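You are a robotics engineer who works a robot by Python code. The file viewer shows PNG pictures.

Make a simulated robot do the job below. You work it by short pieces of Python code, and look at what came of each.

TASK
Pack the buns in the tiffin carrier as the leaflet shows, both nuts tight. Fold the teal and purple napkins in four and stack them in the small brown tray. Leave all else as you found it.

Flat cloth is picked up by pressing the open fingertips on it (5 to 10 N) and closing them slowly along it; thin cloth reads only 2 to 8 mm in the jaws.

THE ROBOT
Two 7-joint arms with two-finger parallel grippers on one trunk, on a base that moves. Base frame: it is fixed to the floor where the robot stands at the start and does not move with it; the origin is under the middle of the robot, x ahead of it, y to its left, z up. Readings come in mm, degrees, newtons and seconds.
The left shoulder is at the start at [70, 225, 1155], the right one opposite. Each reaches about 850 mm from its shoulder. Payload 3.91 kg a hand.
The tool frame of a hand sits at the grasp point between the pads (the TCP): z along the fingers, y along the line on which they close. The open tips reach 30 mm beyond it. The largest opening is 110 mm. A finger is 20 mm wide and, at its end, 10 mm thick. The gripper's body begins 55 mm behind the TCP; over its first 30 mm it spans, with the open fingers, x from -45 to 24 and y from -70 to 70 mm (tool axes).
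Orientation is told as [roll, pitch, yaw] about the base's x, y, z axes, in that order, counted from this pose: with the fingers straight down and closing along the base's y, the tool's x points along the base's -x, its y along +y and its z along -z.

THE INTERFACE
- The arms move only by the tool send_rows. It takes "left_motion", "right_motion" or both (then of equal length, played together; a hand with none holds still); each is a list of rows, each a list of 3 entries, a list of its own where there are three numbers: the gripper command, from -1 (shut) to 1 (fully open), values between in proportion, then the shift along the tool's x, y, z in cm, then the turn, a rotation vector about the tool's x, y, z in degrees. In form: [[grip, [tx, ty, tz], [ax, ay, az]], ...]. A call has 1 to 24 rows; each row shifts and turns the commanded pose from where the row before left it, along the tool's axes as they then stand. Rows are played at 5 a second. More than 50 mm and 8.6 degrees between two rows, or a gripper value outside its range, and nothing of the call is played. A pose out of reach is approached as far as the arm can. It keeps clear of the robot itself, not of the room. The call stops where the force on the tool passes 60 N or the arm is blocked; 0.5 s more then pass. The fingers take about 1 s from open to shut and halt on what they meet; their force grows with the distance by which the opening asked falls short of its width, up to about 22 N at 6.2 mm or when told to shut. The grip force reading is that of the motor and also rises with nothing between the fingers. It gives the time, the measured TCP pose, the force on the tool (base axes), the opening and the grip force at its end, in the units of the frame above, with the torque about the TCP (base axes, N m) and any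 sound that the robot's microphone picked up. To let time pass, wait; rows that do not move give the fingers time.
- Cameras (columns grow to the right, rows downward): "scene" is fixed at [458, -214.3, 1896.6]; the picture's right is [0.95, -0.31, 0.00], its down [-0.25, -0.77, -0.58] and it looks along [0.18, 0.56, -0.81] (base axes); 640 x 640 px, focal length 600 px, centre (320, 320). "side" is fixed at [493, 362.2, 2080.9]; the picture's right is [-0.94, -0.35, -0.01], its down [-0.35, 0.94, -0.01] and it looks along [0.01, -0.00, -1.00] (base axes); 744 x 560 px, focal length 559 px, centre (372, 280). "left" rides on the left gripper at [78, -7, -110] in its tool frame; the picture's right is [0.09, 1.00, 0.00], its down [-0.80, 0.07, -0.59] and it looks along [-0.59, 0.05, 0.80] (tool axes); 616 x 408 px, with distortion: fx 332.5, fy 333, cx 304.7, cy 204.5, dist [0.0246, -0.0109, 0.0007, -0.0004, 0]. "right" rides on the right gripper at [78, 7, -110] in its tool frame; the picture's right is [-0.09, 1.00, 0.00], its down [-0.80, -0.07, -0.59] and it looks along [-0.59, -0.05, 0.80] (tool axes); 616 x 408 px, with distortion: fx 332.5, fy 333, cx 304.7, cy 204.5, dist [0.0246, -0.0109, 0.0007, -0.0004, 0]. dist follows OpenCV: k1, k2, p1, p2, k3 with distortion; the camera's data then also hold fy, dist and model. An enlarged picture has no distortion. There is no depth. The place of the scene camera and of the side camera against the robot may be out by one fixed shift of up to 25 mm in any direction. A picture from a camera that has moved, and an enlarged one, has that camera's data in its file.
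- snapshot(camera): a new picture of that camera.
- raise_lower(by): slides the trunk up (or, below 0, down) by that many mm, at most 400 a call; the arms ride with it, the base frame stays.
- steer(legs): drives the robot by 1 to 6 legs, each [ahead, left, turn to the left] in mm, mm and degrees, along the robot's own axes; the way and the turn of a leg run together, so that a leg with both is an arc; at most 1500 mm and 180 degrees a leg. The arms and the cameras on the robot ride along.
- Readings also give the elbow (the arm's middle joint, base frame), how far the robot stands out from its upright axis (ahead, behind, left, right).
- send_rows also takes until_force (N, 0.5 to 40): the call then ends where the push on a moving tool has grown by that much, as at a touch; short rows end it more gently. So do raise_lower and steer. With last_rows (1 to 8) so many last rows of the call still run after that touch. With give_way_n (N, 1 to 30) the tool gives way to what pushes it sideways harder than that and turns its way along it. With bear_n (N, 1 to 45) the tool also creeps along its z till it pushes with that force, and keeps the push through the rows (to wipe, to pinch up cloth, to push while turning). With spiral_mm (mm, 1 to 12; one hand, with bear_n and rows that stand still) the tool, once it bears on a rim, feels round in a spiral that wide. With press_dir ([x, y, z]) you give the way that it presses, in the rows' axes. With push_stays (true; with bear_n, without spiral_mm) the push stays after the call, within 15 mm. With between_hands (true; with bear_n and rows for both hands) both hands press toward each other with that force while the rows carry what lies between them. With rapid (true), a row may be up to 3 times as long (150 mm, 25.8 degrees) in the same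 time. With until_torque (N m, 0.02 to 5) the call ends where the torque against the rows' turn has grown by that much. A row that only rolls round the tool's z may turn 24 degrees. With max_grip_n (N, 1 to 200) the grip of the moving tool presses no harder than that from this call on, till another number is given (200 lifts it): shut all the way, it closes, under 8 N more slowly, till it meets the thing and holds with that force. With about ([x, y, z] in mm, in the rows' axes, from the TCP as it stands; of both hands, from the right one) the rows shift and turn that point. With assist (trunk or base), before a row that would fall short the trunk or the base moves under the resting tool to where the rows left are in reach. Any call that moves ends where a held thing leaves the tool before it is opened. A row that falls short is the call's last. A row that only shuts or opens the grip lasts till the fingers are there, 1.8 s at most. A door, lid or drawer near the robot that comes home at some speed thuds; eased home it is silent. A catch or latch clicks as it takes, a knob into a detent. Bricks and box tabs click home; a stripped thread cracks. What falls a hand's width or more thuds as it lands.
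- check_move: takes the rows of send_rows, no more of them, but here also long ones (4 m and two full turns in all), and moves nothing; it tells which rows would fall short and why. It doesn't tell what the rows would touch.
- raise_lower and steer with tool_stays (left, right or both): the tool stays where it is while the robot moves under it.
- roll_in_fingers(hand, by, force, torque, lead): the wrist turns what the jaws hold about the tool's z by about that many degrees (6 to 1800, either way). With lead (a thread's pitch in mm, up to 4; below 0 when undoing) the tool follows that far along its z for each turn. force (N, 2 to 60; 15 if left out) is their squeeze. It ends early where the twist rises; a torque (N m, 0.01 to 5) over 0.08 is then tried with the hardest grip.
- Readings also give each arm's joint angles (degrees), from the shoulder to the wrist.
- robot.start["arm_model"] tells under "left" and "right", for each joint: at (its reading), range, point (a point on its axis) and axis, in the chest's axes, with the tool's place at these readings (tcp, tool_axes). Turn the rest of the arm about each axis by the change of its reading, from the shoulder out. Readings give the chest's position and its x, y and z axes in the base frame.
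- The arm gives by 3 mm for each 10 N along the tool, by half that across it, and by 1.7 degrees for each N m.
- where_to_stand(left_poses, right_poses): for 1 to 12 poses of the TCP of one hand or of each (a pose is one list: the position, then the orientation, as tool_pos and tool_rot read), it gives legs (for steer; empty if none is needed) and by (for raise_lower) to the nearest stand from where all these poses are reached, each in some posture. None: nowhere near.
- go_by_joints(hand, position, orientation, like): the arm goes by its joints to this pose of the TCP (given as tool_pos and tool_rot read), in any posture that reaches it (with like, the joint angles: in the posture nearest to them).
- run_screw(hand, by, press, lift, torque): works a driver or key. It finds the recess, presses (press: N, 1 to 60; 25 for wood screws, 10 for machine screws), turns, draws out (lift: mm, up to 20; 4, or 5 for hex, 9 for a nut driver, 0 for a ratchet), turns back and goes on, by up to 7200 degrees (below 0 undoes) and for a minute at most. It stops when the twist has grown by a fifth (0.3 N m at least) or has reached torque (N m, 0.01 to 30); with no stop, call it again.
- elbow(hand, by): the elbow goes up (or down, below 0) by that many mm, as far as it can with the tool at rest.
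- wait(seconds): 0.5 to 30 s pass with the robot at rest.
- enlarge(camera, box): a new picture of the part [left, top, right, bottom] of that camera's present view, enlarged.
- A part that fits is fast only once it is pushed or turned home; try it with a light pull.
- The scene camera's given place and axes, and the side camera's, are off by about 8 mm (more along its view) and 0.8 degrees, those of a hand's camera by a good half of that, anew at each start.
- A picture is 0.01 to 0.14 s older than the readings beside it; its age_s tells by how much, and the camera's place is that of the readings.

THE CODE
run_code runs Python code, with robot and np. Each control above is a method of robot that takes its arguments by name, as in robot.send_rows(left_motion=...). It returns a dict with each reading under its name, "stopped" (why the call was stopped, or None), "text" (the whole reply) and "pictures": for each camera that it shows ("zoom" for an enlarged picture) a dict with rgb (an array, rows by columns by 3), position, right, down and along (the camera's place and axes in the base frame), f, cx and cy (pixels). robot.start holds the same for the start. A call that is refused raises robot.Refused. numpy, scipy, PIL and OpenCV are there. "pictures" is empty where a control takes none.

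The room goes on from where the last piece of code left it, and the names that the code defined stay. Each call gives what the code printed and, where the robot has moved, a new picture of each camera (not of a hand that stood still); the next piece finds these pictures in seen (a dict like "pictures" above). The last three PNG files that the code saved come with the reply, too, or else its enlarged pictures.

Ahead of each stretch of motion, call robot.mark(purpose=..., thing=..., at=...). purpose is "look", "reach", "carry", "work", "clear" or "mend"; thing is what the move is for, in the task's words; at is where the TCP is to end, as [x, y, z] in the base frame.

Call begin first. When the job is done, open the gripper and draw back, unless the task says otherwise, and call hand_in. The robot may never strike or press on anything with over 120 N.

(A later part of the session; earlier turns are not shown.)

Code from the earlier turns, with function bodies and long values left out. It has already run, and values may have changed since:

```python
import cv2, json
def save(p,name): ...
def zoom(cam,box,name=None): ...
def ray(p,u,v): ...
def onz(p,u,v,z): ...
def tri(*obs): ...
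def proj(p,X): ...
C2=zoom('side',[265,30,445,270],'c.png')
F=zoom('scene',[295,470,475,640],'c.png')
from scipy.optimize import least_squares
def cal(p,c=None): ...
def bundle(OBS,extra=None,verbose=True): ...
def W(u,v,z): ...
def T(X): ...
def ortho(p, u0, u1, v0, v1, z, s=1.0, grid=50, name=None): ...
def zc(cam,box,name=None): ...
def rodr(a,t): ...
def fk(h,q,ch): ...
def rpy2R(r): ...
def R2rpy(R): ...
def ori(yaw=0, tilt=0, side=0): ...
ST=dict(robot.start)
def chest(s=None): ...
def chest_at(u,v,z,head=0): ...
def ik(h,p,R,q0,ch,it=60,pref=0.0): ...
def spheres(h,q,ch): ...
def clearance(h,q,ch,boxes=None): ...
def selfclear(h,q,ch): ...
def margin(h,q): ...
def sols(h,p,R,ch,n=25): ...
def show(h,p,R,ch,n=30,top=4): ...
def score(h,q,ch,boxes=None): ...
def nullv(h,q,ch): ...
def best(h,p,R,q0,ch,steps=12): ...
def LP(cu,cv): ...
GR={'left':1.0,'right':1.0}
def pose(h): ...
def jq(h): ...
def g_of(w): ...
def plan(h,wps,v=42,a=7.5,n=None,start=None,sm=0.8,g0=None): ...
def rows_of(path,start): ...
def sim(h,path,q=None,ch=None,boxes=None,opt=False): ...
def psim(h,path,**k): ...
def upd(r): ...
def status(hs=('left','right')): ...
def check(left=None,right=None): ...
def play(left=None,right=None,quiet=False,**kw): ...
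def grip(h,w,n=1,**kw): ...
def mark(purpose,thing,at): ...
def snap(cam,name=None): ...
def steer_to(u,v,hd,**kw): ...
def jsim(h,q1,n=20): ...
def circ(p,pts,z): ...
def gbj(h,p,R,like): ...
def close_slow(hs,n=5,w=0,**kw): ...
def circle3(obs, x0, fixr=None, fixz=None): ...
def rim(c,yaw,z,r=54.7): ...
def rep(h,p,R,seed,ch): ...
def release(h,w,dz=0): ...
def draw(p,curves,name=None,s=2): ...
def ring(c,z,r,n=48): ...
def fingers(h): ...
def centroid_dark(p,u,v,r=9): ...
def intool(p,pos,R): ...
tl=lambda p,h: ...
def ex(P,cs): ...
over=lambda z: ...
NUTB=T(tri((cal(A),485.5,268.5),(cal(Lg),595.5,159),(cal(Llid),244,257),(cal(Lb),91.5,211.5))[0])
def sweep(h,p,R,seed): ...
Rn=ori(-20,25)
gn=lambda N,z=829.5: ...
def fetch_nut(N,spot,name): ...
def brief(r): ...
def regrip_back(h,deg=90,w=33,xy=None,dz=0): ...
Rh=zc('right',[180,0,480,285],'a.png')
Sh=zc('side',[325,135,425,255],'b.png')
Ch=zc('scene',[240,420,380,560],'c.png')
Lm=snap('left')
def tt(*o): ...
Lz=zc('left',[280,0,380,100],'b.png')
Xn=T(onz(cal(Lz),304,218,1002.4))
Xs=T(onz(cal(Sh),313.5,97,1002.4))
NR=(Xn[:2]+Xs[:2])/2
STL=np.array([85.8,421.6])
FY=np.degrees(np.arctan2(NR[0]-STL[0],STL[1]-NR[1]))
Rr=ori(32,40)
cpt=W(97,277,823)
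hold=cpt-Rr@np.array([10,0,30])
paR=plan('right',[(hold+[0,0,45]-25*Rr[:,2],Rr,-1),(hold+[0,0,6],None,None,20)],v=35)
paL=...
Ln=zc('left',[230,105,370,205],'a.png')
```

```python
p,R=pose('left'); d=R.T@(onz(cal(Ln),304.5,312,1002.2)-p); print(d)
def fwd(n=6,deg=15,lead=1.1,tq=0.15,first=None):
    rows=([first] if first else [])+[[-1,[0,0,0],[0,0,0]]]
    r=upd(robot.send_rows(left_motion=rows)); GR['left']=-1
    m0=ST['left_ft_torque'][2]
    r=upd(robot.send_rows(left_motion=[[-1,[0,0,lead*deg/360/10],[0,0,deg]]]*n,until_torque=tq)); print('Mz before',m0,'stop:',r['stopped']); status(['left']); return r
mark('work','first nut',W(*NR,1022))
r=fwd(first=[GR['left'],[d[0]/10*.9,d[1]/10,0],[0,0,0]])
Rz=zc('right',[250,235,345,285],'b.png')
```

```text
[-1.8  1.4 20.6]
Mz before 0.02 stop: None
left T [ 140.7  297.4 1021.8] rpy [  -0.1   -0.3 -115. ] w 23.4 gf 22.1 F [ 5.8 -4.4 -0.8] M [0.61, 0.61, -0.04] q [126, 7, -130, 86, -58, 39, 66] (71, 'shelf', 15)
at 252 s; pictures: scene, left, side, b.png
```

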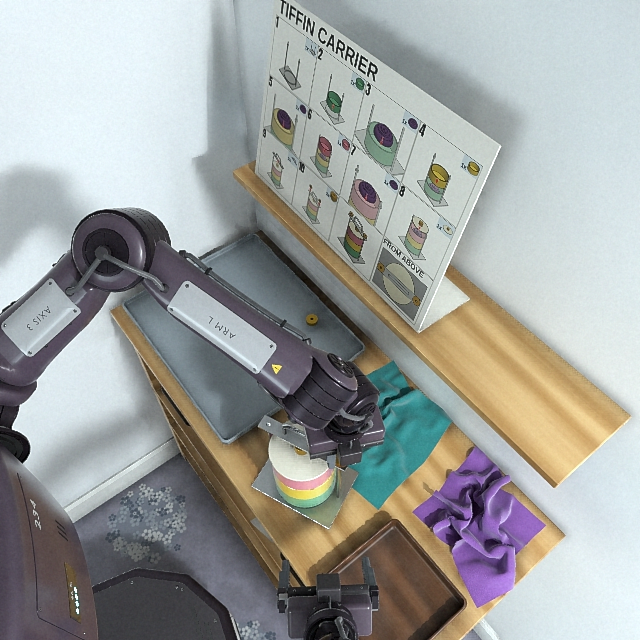

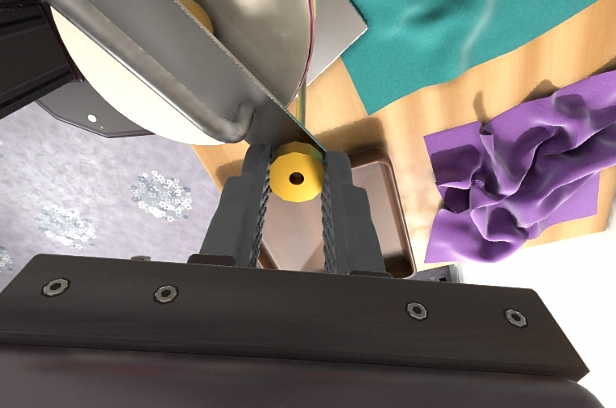

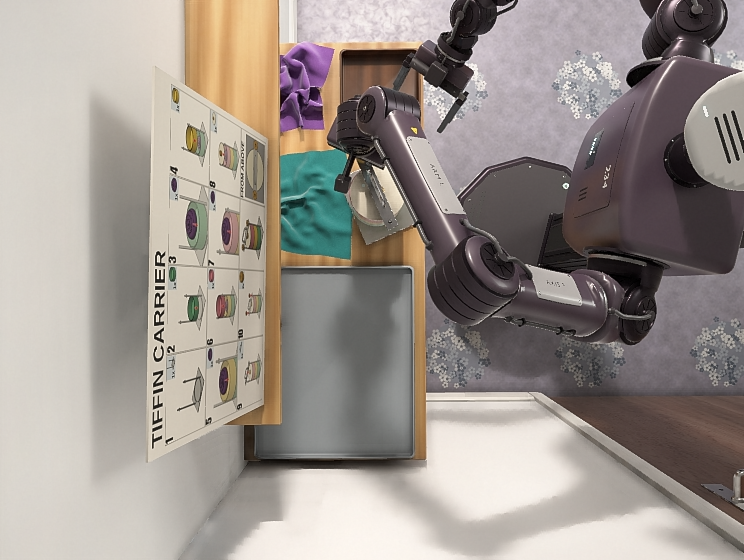

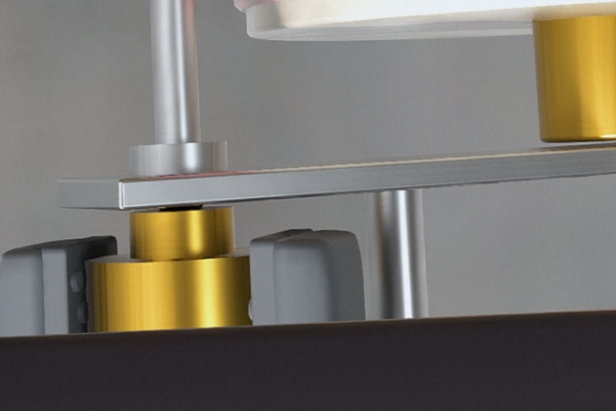

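```python
def back(deg=90,w=32):
    n=int(np.ceil(deg/23)); g=g_of(w)
    r=upd(robot.send_rows(left_motion=[[g,[0,0,0],[0,0,0]]]+[[g,[0,0,0],[0,0,-deg/n]]]*n)); GR['left']=g
    if r['stopped']: print('back:',r['stopped'])
    return r
for k in range(3):
    if back()['stopped']: break
    r=fwd()
    if r['stopped']: break
Rz=zc('right',[250,235,345,285],'b.png')
```

```text
Mz before 0.03 stop: None
left T [ 141.   297.9 1022.2] rpy [   0.1   -0.1 -115.2] w 23.4 gf 21.9 F [ 8.5 -6.5 -1.4] M [0.92, 1.15, -0.06] q [127, 6, -131, 86, -56, 39, 67] (71, 'shelf', 15)
Mz before -0.05 stop: None
left T [ 141.   298.3 1022.5] rpy [   0.1   -0.2 -114.9] w 23.4 gf 21.9 F [ 5.5 -3.  -3.1] M [0.51, 0.55, 0.07] q [126, 7, -130, 86, -58, 38, 66] (71, 'shelf', 15)
Mz before -0.08 stop: stopped in row 3 (left hand): the torque grew by the amount asked; the commanded pose is now the measured one
left T [ 141.1  298.4 1023. ] rpy [ -0.1  -0.1 -54.3] w 23.4 gf 22.3 F [-0.1 -2.3 -2.1] M [0.35, -0.01, -0.01] q [121, 10, -122, 83, -67, 33, 122] (77, 'shelf', 16)
at 266 s; pictures: scene, left, side, b.png
```

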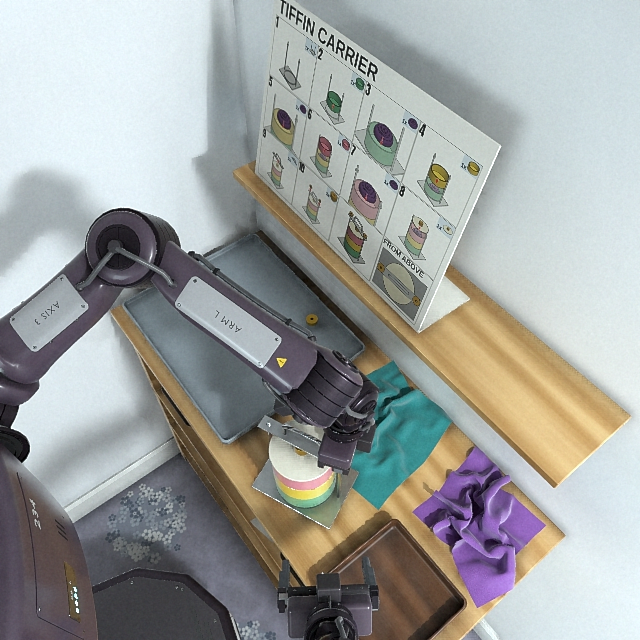

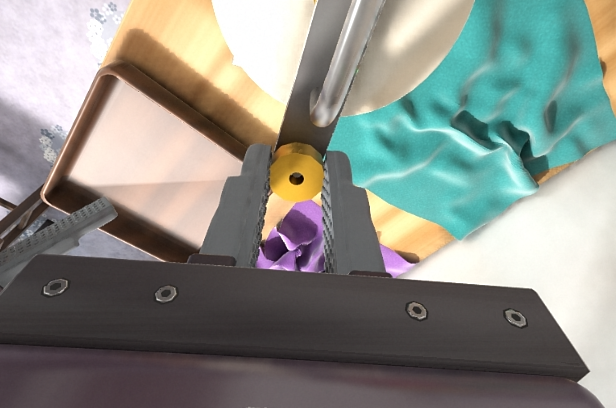

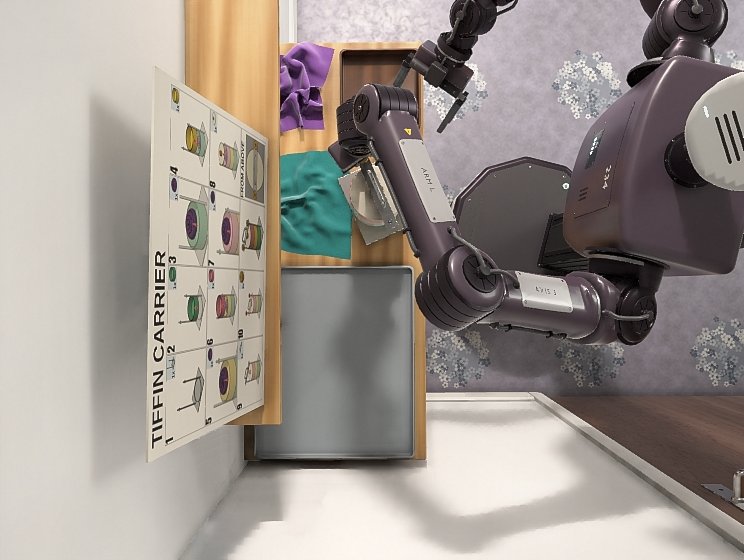

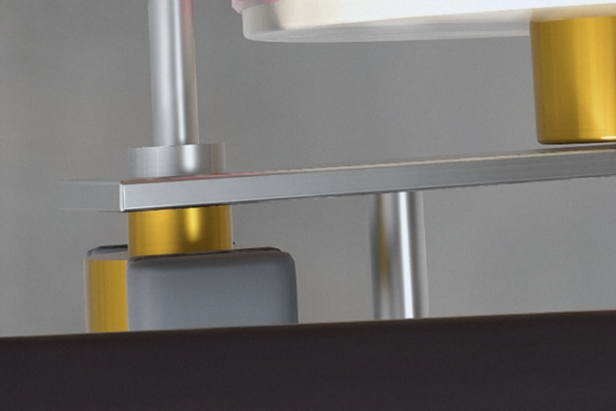

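```python
Ch=zc('scene',[240,420,380,560]); Rh=zc('right',[180,0,480,285])
cpt=W(98.5,277.5,823); hold=cpt-Rr@np.array([10,0,30])
paR=plan('right',[(hold+[0,0,45]-25*Rr[:,2],Rr,-1),(hold+[0,0,4],None,None,18)],v=35)
mark('reach','tiffin carrier plate',hold); play(right=paR)
Rr_now=pose('right')[1]; dn=(Rr_now.T@np.array([0,0,-1.])).tolist()
r=upd(robot.send_rows(right_motion=[[-1,[0,0,0],[0,0,0]]]*5,bear_n=16,press_dir=dn,push_stays=True)); brief(r); status()
zc('scene',[240,420,380,560],'a.png')
```

```text
stopped: None ["right joints allow a turn about the tool's z of: [160.0, -290.0]"]
right T [ 88.5 271.6 856.4] rpy [  0.2 -39.9  32.1] w 0.0 gf 17.0 F [0.2 0.2 0.2] M [-0.12, 0.08, 0.26] q [69, 39, -96, 109, -33, -30, 92] (56, 'table', 15)
None ['t: 268.8', "right joints allow a turn about the tool's z of: [160.0, -290.0]"]
left T [ 141.1  298.  1022.7] rpy [  0.1  -0.1 -54.2] w 23.4 gf 22.2 F [ 3.9 -3.9 -1.6] M [0.18, 0.17, 0.11] q [121, 9, -122, 83, -67, 33, 122] (78, 'shelf', 16)
right T [ 88.9 271.5 854.8] rpy [  0.3 -40.8  32.1] w 0.0 gf 17.8 F [-1.1 -0.8 15.9] M [-0.13, -0.14, 0.42] q [69, 39, -96, 108, -31, -30, 90] (53, 'table', 15)
at 269 s; pictures: scene, right, side, a.png
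```

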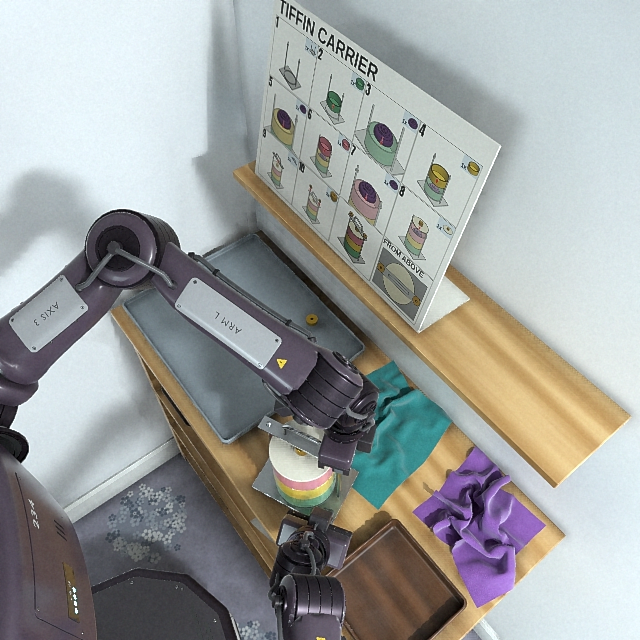

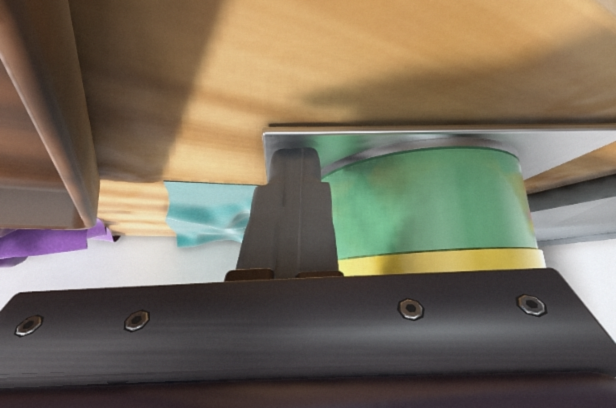

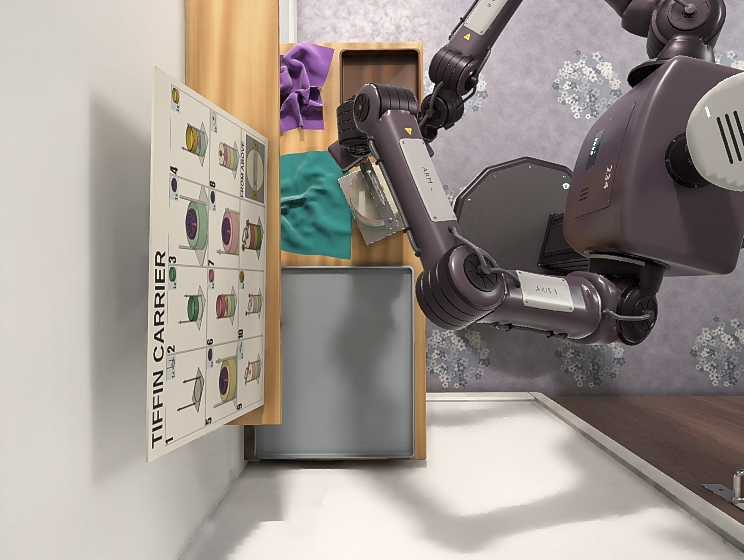

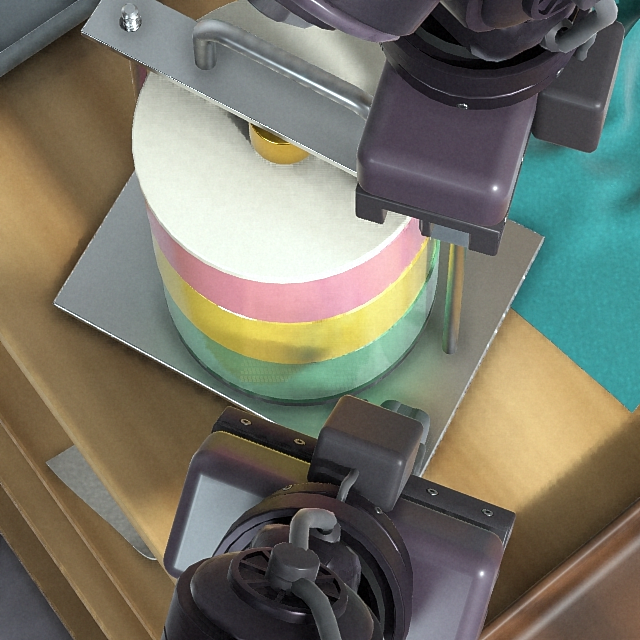

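```python
mark('work','first nut',W(*NR,1022))
def tighten(n=11,deg=5,tq=0.35):
    y0=ST['left_tool_rot'][2]; m0=ST['left_ft_torque'][2]
    r=upd(robot.send_rows(left_motion=[[-1,[0,0,0.001],[0,0,deg]]]*n,until_torque=tq)); brief(r); print('turned',y0-ST['left_tool_rot'][2],'Mz',m0,ST['left_ft_torque'][2]); status(); return r
r=tighten()
Ln=zc('left',[230,105,370,205],'a.png')
```

```text
None ['t: 271.4', "left joints allow a turn about the tool's z of: [260.0, -110.0]"]
turned 54.599999999999994 Mz 0.11 0.0
left T [ 141.5  298.  1022.6] rpy [   0.1    0.  -108.8] w 23.4 gf 21.9 F [ 5.6 -5.5  0.7] M [0.58, 0.42, 0.0] q [125, 7, -129, 85, -59, 38, 72] (78, 'shelf', 15)
right T [ 89.  271.4 854.8] rpy [  0.3 -40.8  32.1] w 0.0 gf 17.3 F [-2.1  0.1 15.6] M [-0.23, -0.17, 0.32] q [68, 39, -96, 108, -31, -30, 90] (53, 'table', 15)
at 271 s; pictures: scene, left, side, a.png
```

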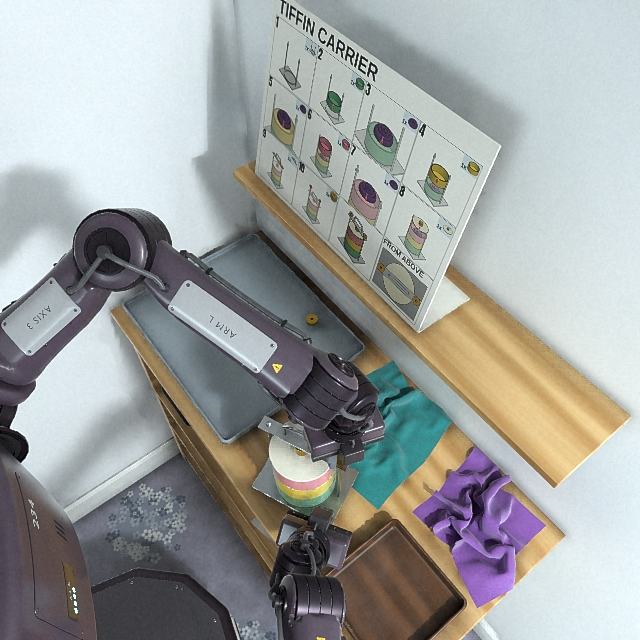

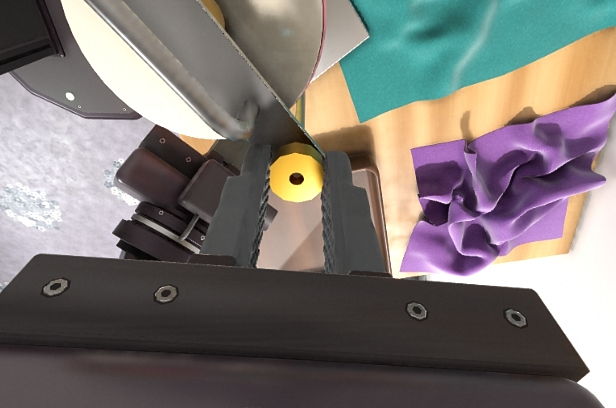

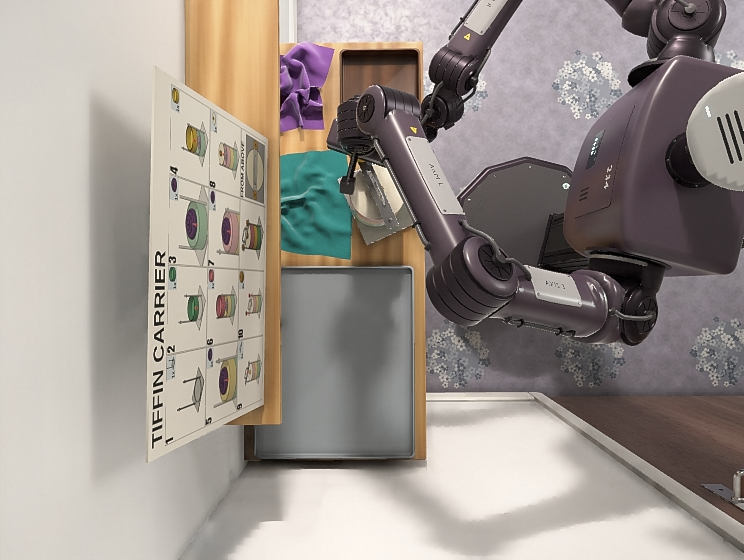

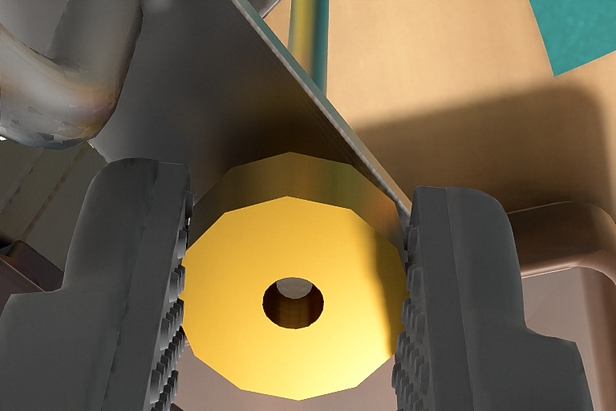

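```python
def nut_angle(p,z):
    c=cal(p); im=p['rgb'].astype(int); R_,G_,B_=im[...,0],im[...,1],im[...,2]
    m=((R_-B_>70)&(R_>G_)&(B_<0.45*R_)).astype(np.uint8); pt,Rt=pose('left'); ce=proj(c,[pt[0],pt[1],z])[0]
    # outline of the top face on the far side (low in the picture)
    n,lab=cv2.connectedComponents(cv2.morphologyEx(m,cv2.MORPH_OPEN,np.ones((5,5)))); k=lab[int(ce[1])+60,int(ce[0])]; m=(lab==k).astype(np.uint8)
    pts=[]
    for x in range(int(ce[0])-85,int(ce[0])+86,2):
        ys=np.nonzero(m[:,x])[0]
        if len(ys) and ys.max()<m.shape[0]-1: pts.append(T(onz(c,x+.5,ys.max()+1,z))[:2])
    X=np.array(pts); 
    def f(a,ph):
        d=X-a[:2]; th=np.arctan2(d[:,1],d[:,0])-ph; w=(th+np.pi/12)%(np.pi/6)-np.pi/12
        return np.linalg.norm(d,axis=1)*np.cos(w)-12.15
    res=[(least_squares(f,T(pt)[:2],args=(np.radians(ph),),loss='soft_l1',f_scale=.1),ph) for ph in np.arange(0,30,1.)]
    s,ph=min(res,key=lambda a:a[0].cost); return ph,s.x,round(s.cost,3)
print('now',nut_angle(Ln,1002))
back(84)
Ln=zc('left',[230,115,370,215]); print('open',nut_angle(Ln,1002)); status(['left'])
grip('left',0,1)
Ln=zc('left',[230,115,370,215],'a.png'); print('shut',nut_angle(Ln,1002))
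r=tighten(3,4)
Ln=zc('left',[230,115,370,215],'b.png'); print('after',nut_angle(Ln,1002))
```

```text
Traceback (most recent call last):
  File "code88", line 17, in <module>
    print('now',nut_angle(Ln,1002))
                ~~~~~~~~~^^^^^^^^^
  File "code88", line 15, in nut_angle
    res=[(least_squares(f,T(pt)[:2],args=(np.radians(ph),),loss='soft_l1',f_scale=.1),ph) for ph in np.arange(0,30,1.)]
          ~~~~~~~~~~~~~^^^^^^^^^^^^^^^^^^^^^^^^^^^^^^^^^^^^^^^^^^^^^^^^^^^^^^^^^^^^^^
  File "code88", line 13, in f
    d=X-a[:2]; th=np.arctan2(d[:,1],d[:,0])-ph; w=(th+np.pi/12)%(np.pi/6)-np.pi/12
      ~^~~~~~
ValueError: operands could not be broadcast together with shapes (0,) (2,)
at 271 s; pictures: none, as the robot has not moved
```

```python
print(Ln['rgb'][360,290],Ln['rgb'][300,385],Ln['rgb'][405,240],Ln['rgb'][300,150])
def nut_angle(p,z):
    c=cal(p); im=cv2.GaussianBlur(p['rgb'],(3,3),0).astype(float); pt,Rt=pose('left'); ce=proj(c,[pt[0],pt[1],z])[0]
    hsv=cv2.cvtColor(p['rgb'],cv2.COLOR_RGB2HSV).astype(float); ref=hsv[int(ce[1])+55:int(ce[1])+65,int(ce[0])-5:int(ce[0])+5].reshape(-1,3).mean(0)
    m=((abs(hsv[...,0]-ref[0])<9)&(hsv[...,1]>ref[1]*.72)).astype(np.uint8)
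    pts=[]
    for x in range(int(ce[0])-80,int(ce[0])+81,2):
        y=int(ce[1])+45
        while y<m.shape[0]-3 and m[y:y+3,x].any(): y+=1
        if int(ce[1])+48<y<m.shape[0]-3: pts.append(T(onz(c,x+.5,y,z))[:2])
    X=np.array(pts)
    def f(a,ph):
        d=X-a[:2]; th=np.arctan2(d[:,1],d[:,0])-ph; w=(th+np.pi/12)%(np.pi/6)-np.pi/12
        return np.linalg.norm(d,axis=1)*np.cos(w)-12.15
    res=[(least_squares(f,T(pt)[:2],args=(np.radians(ph),),loss='soft_l1',f_scale=.1),ph) for ph in np.arange(0,30,1.)]
    s,ph=min(res,key=lambda a:a[0].cost); return float(ph),s.x,round(s.cost,3),round(max(a[0].cost for a in res),3),len(X)
print('now',nut_angle(Ln,1002))
```

```text
[255 234 121] [131  95  26] [162 135 121] [61 62 61]
now (6.0, array([137.8, 298.1]), np.float64(3.557), np.float64(3.667), 79)
at 271 s; pictures: none, as the robot has not moved
```

```python
Ln_prev=Ln
back(84); grip('left',0,1); status(['left'])
La=zc('left',[250,130,350,210],'a.png')
r=tighten(3,4)
Lb_=zc('left',[250,130,350,210],'b.png')
```

```text
left width 23.4 gf 21.8 None
left T [ 141.2  298.5 1022.1] rpy [ -0.1  -0.3 -25.2] w 23.4 gf 21.8 F [-2.4 -1.5  2.6] M [-0.08, -0.22, 0.05] q [117, 11, -117, 82, -73, 29, 148] (74, 'shelf', 18)
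None ['t: 276.3', "left joints allow a turn about the tool's z of: [330.0, -40.0]"]
turned 11.899999999999999 Mz 0.05 0.0
left T [ 141.4  298.7 1022.1] rpy [ -0.1  -0.3 -37.1] w 23.4 gf 21.8 F [-0.2  2.4 -1.5] M [-0.45, 0.04, 0.0] q [118, 11, -118, 82, -71, 30, 137] (77, 'shelf', 18)
right T [ 89.  271.4 854.7] rpy [  0.3 -40.7  32.1] w 0.0 gf 18.1 F [-3.3  0.3 15.4] M [-0.17, -0.29, 0.18] q [68, 39, -96, 108, -31, -30, 90] (53, 'table', 15)
at 276 s; pictures: scene, left, side, a.png, b.png
```

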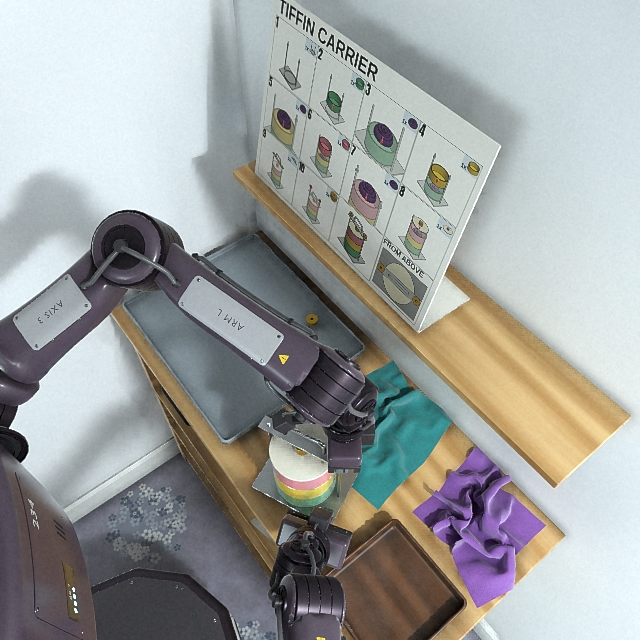

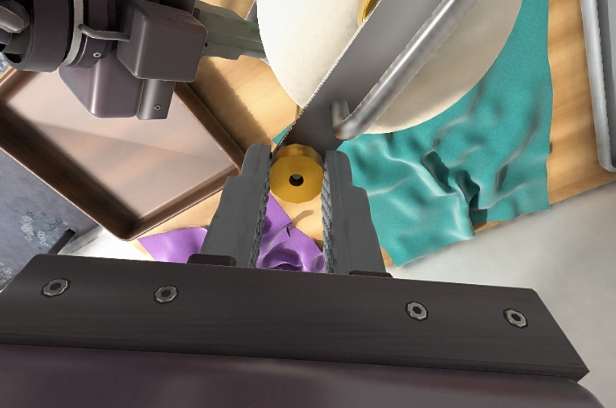

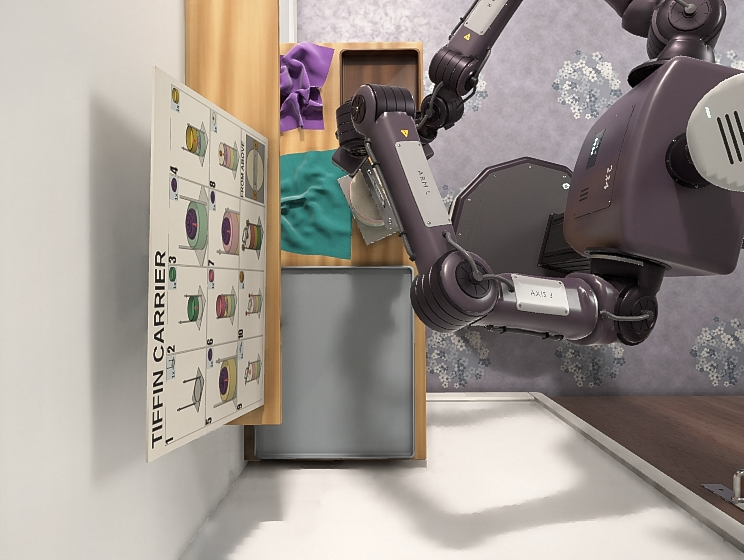

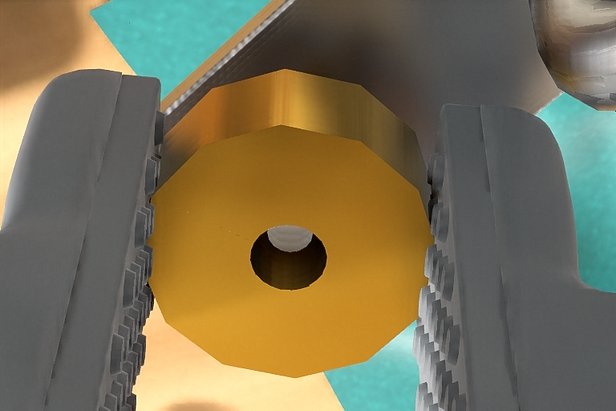

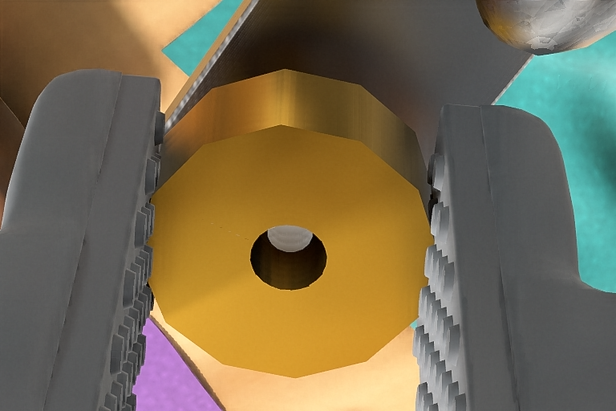

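```python
r=tighten(13,6)
Lb_=zc('left',[250,130,350,210],'a.png')
```

```text
None ['t: 279.2', "left joints allow a turn about the tool's z of: [250.0, -120.0]"]
turned 77.6 Mz 0.0 0.15
left T [ 141.8  298.5 1022.2] rpy [   0.1    0.  -114.7] w 23.4 gf 22.7 F [ 5.8 -6.  -3.3] M [0.93, 0.64, 0.15] q [126, 7, -129, 85, -59, 38, 66] (71, 'shelf', 15)
right T [ 89.  271.4 854.8] rpy [  0.3 -40.7  32.1] w 0.0 gf 16.7 F [-3.   1.1 15.2] M [-0.22, -0.38, 0.13] q [68, 39, -96, 108, -31, -30, 90] (53, 'table', 15)
at 279 s; pictures: scene, left, side, a.png
```

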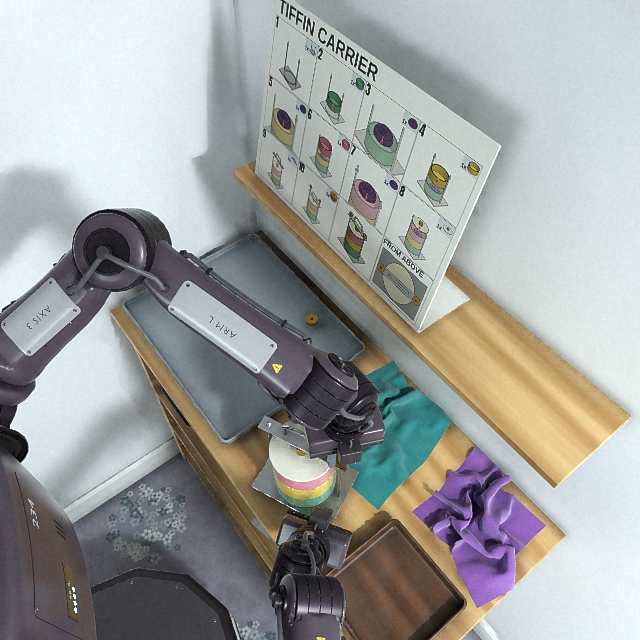

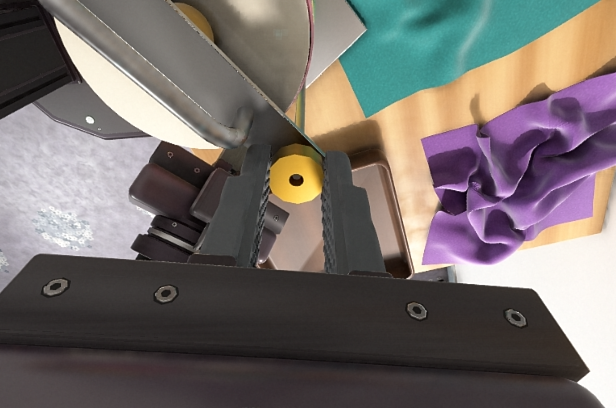

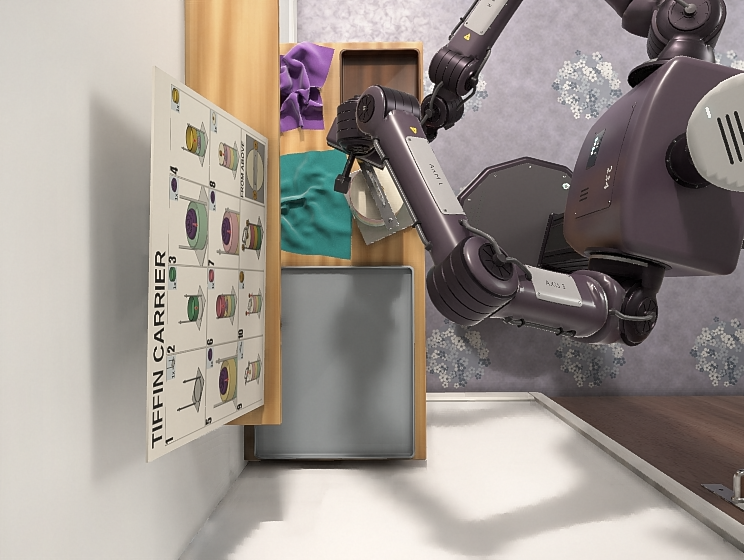

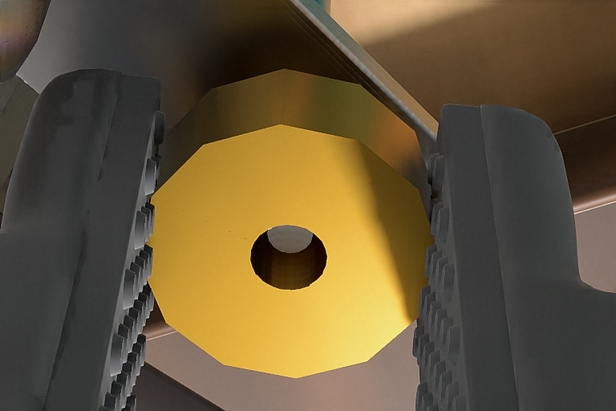

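```python
back(90); grip('left',0,1); status(['left'])
La=zc('left',[250,130,350,210],'a.png')
r=tighten(8,5)
Lb_=zc('left',[250,130,350,210],'b.png')
```

```text
left width 23.4 gf 22.3 None
left T [ 140.7  298.4 1022.7] rpy [  0.   -0.1 -25.2] w 23.4 gf 22.3 F [-1.3 -3.7  1.1] M [0.4, -0.17, -0.01] q [117, 11, -116, 81, -73, 29, 148] (74, 'shelf', 18)
stopped in row 3 (left hand): the torque grew by the amount asked; the commanded pose is now the measured one ['t: 283.4', "left joints allow a turn about the tool's z of: [330.0, -40.0]", 'stopped in row 3 (left hand): the torque grew by the amount asked; the commanded pose is now the measured one']
turned 10.1 Mz -0.01 -0.08
left T [ 140.6  298.9 1022.6] rpy [  0.   -0.1 -35.3] w 23.4 gf 22.2 F [ 2.  -0.7 -0.2] M [0.03, 0.26, -0.08] q [118, 10, -118, 82, -71, 31, 139] (77, 'shelf', 18)
right T [ 89.1 271.5 854.7] rpy [  0.2 -40.8  32.1] w 0.0 gf 17.9 F [-2.4  0.2 16.6] M [-0.15, -0.23, 0.37] q [68, 39, -96, 108, -31, -30, 90] (53, 'table', 15)
at 283 s; pictures: scene, left, side, a.png, b.png
```

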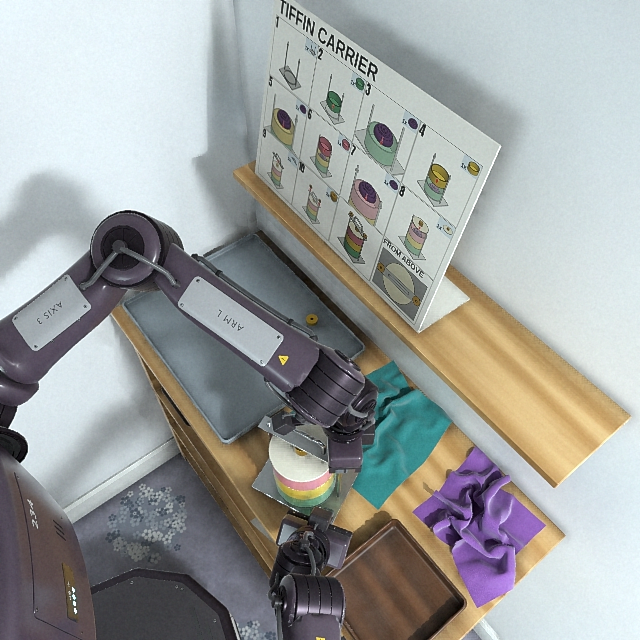

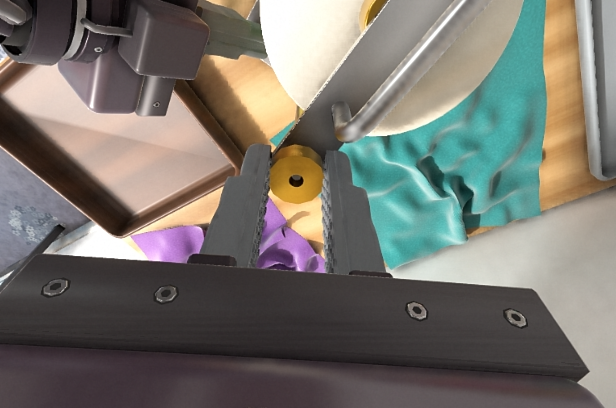

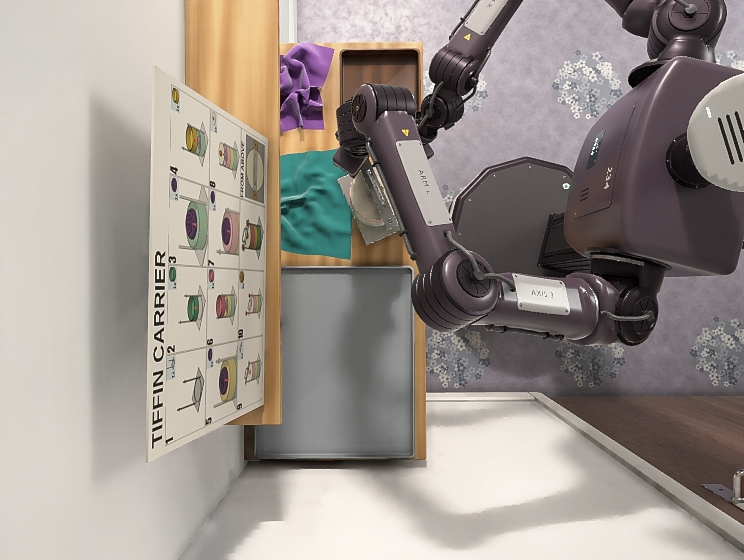

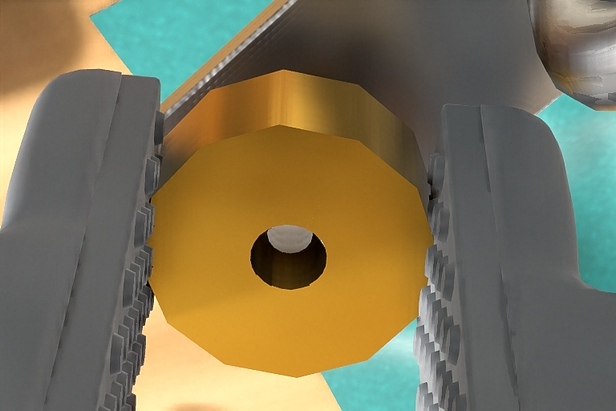

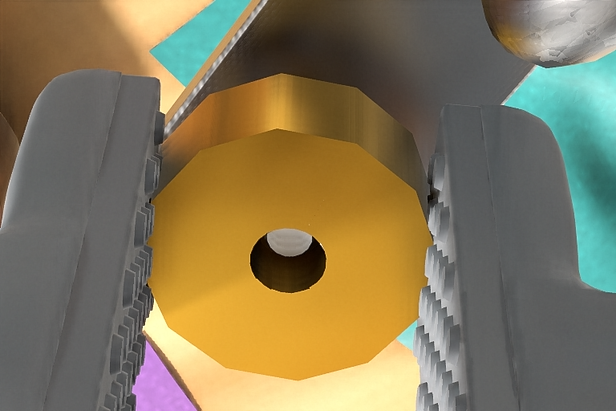

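```python
def probe(deg=3,k=3,lim=0.38):
    for i in range(k):
        y0=ST['left_tool_rot'][2]
        r=upd(robot.send_rows(left_motion=[[-1,[0,0,0],[0,0,deg]]])); 
        print('turned',round(y0-ST['left_tool_rot'][2],1),'Mz',ST['left_ft_torque'][2],'w',ST['left_width'],[l for l in r['text'].split('\n') if 'sound' in l or 'heard' in l or 'crack' in l])
        if ST['left_ft_torque'][2]>lim: break
probe()
Lb_=zc('left',[250,130,350,210],'b.png')
```

```text
turned 1.7 Mz 0.32 w 23.5 []
turned 3.3 Mz 0.33 w 23.7 []
turned 2.9 Mz 0.26 w 24.0 []
at 285 s; pictures: scene, left, side, b.png
```

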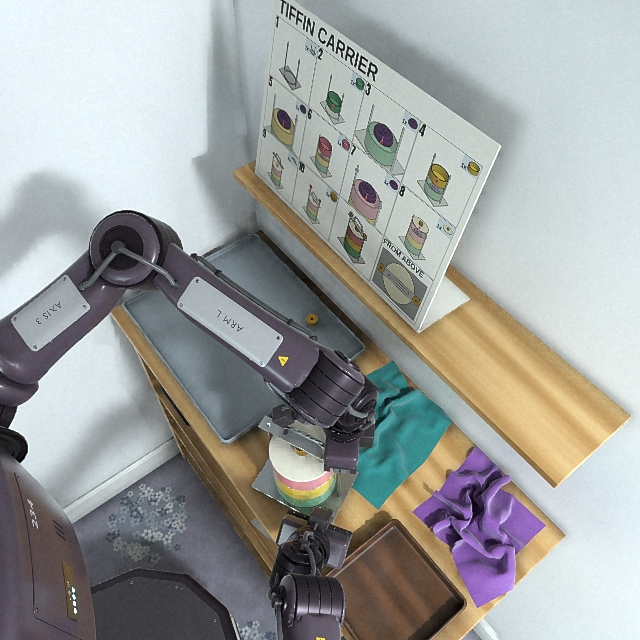

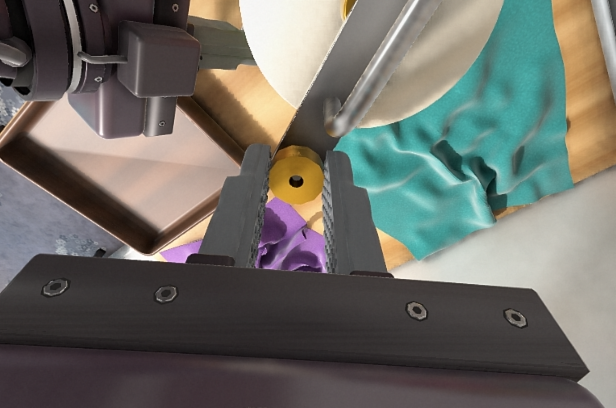

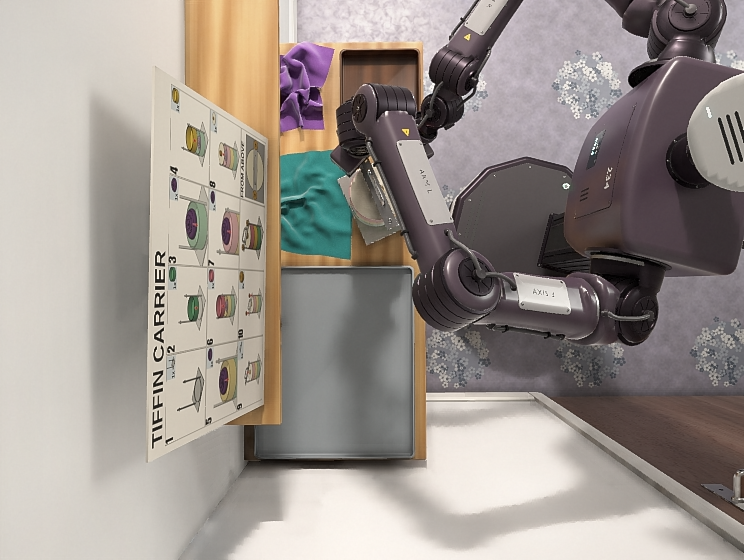

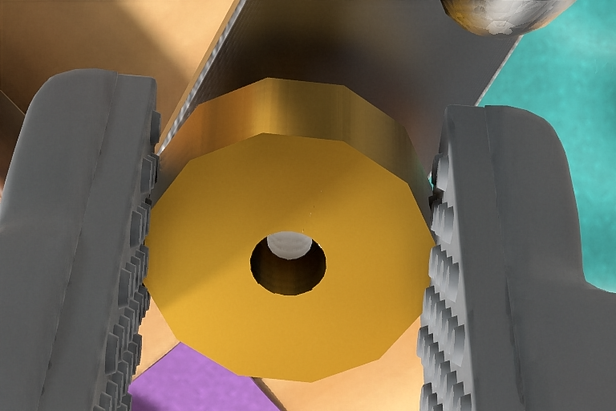

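```python
g1=gn(NUTB); p,R=pose('left'); pre,kw=release('left',33)
pa=pre+plan('left',[(p+[0,0,48],None,None,20),(W(125,480,1070),ori(-38,10),g_of(44)),(W(170,640,935),ori(-26,25)),(W(255,662,885),Rn),(g1-20*Rn[:,2]+12*Rn[:,0],Rn,None,25)],**kw)
s=psim('left',pa); t=check(left=pa)
if s['clear'][0]>15 and 'every' in t:
    mark('reach','second nut',g1); play(left=pa)
    Lb=snap('left'); draw(Lb,[ring(NUTB,839,13.3,24),ring(NUTB,839,3,8),fingers('left')],'a.png'); Sh=zc('side',[325,135,425,255],'b.png'); Ch=zc('scene',[240,400,380,540],'c.png')
```

```text
left 20 {'q': [106, 55, -138, 77, -33, 8, 112], 'clear': (38, 'shelf', 10, 19), 'margin': 7, 'err': np.float64(0.4)}
every row is in reach
stopped: None ["left joints allow a turn about the tool's z of: [290.0, -80.0]"]
left T [315.4 644.  869.5] rpy [  0.  -25.  -20.9] w 44.0 gf 0.1 F [-1.   0.9  0.5] M [-0.15, -0.12, -0.13] q [96, 59, -119, 76, -42, 3, 104] (35, 'shelf', 10)
at 291 s; pictures: scene, left, side, a.png, b.png, c.png
```

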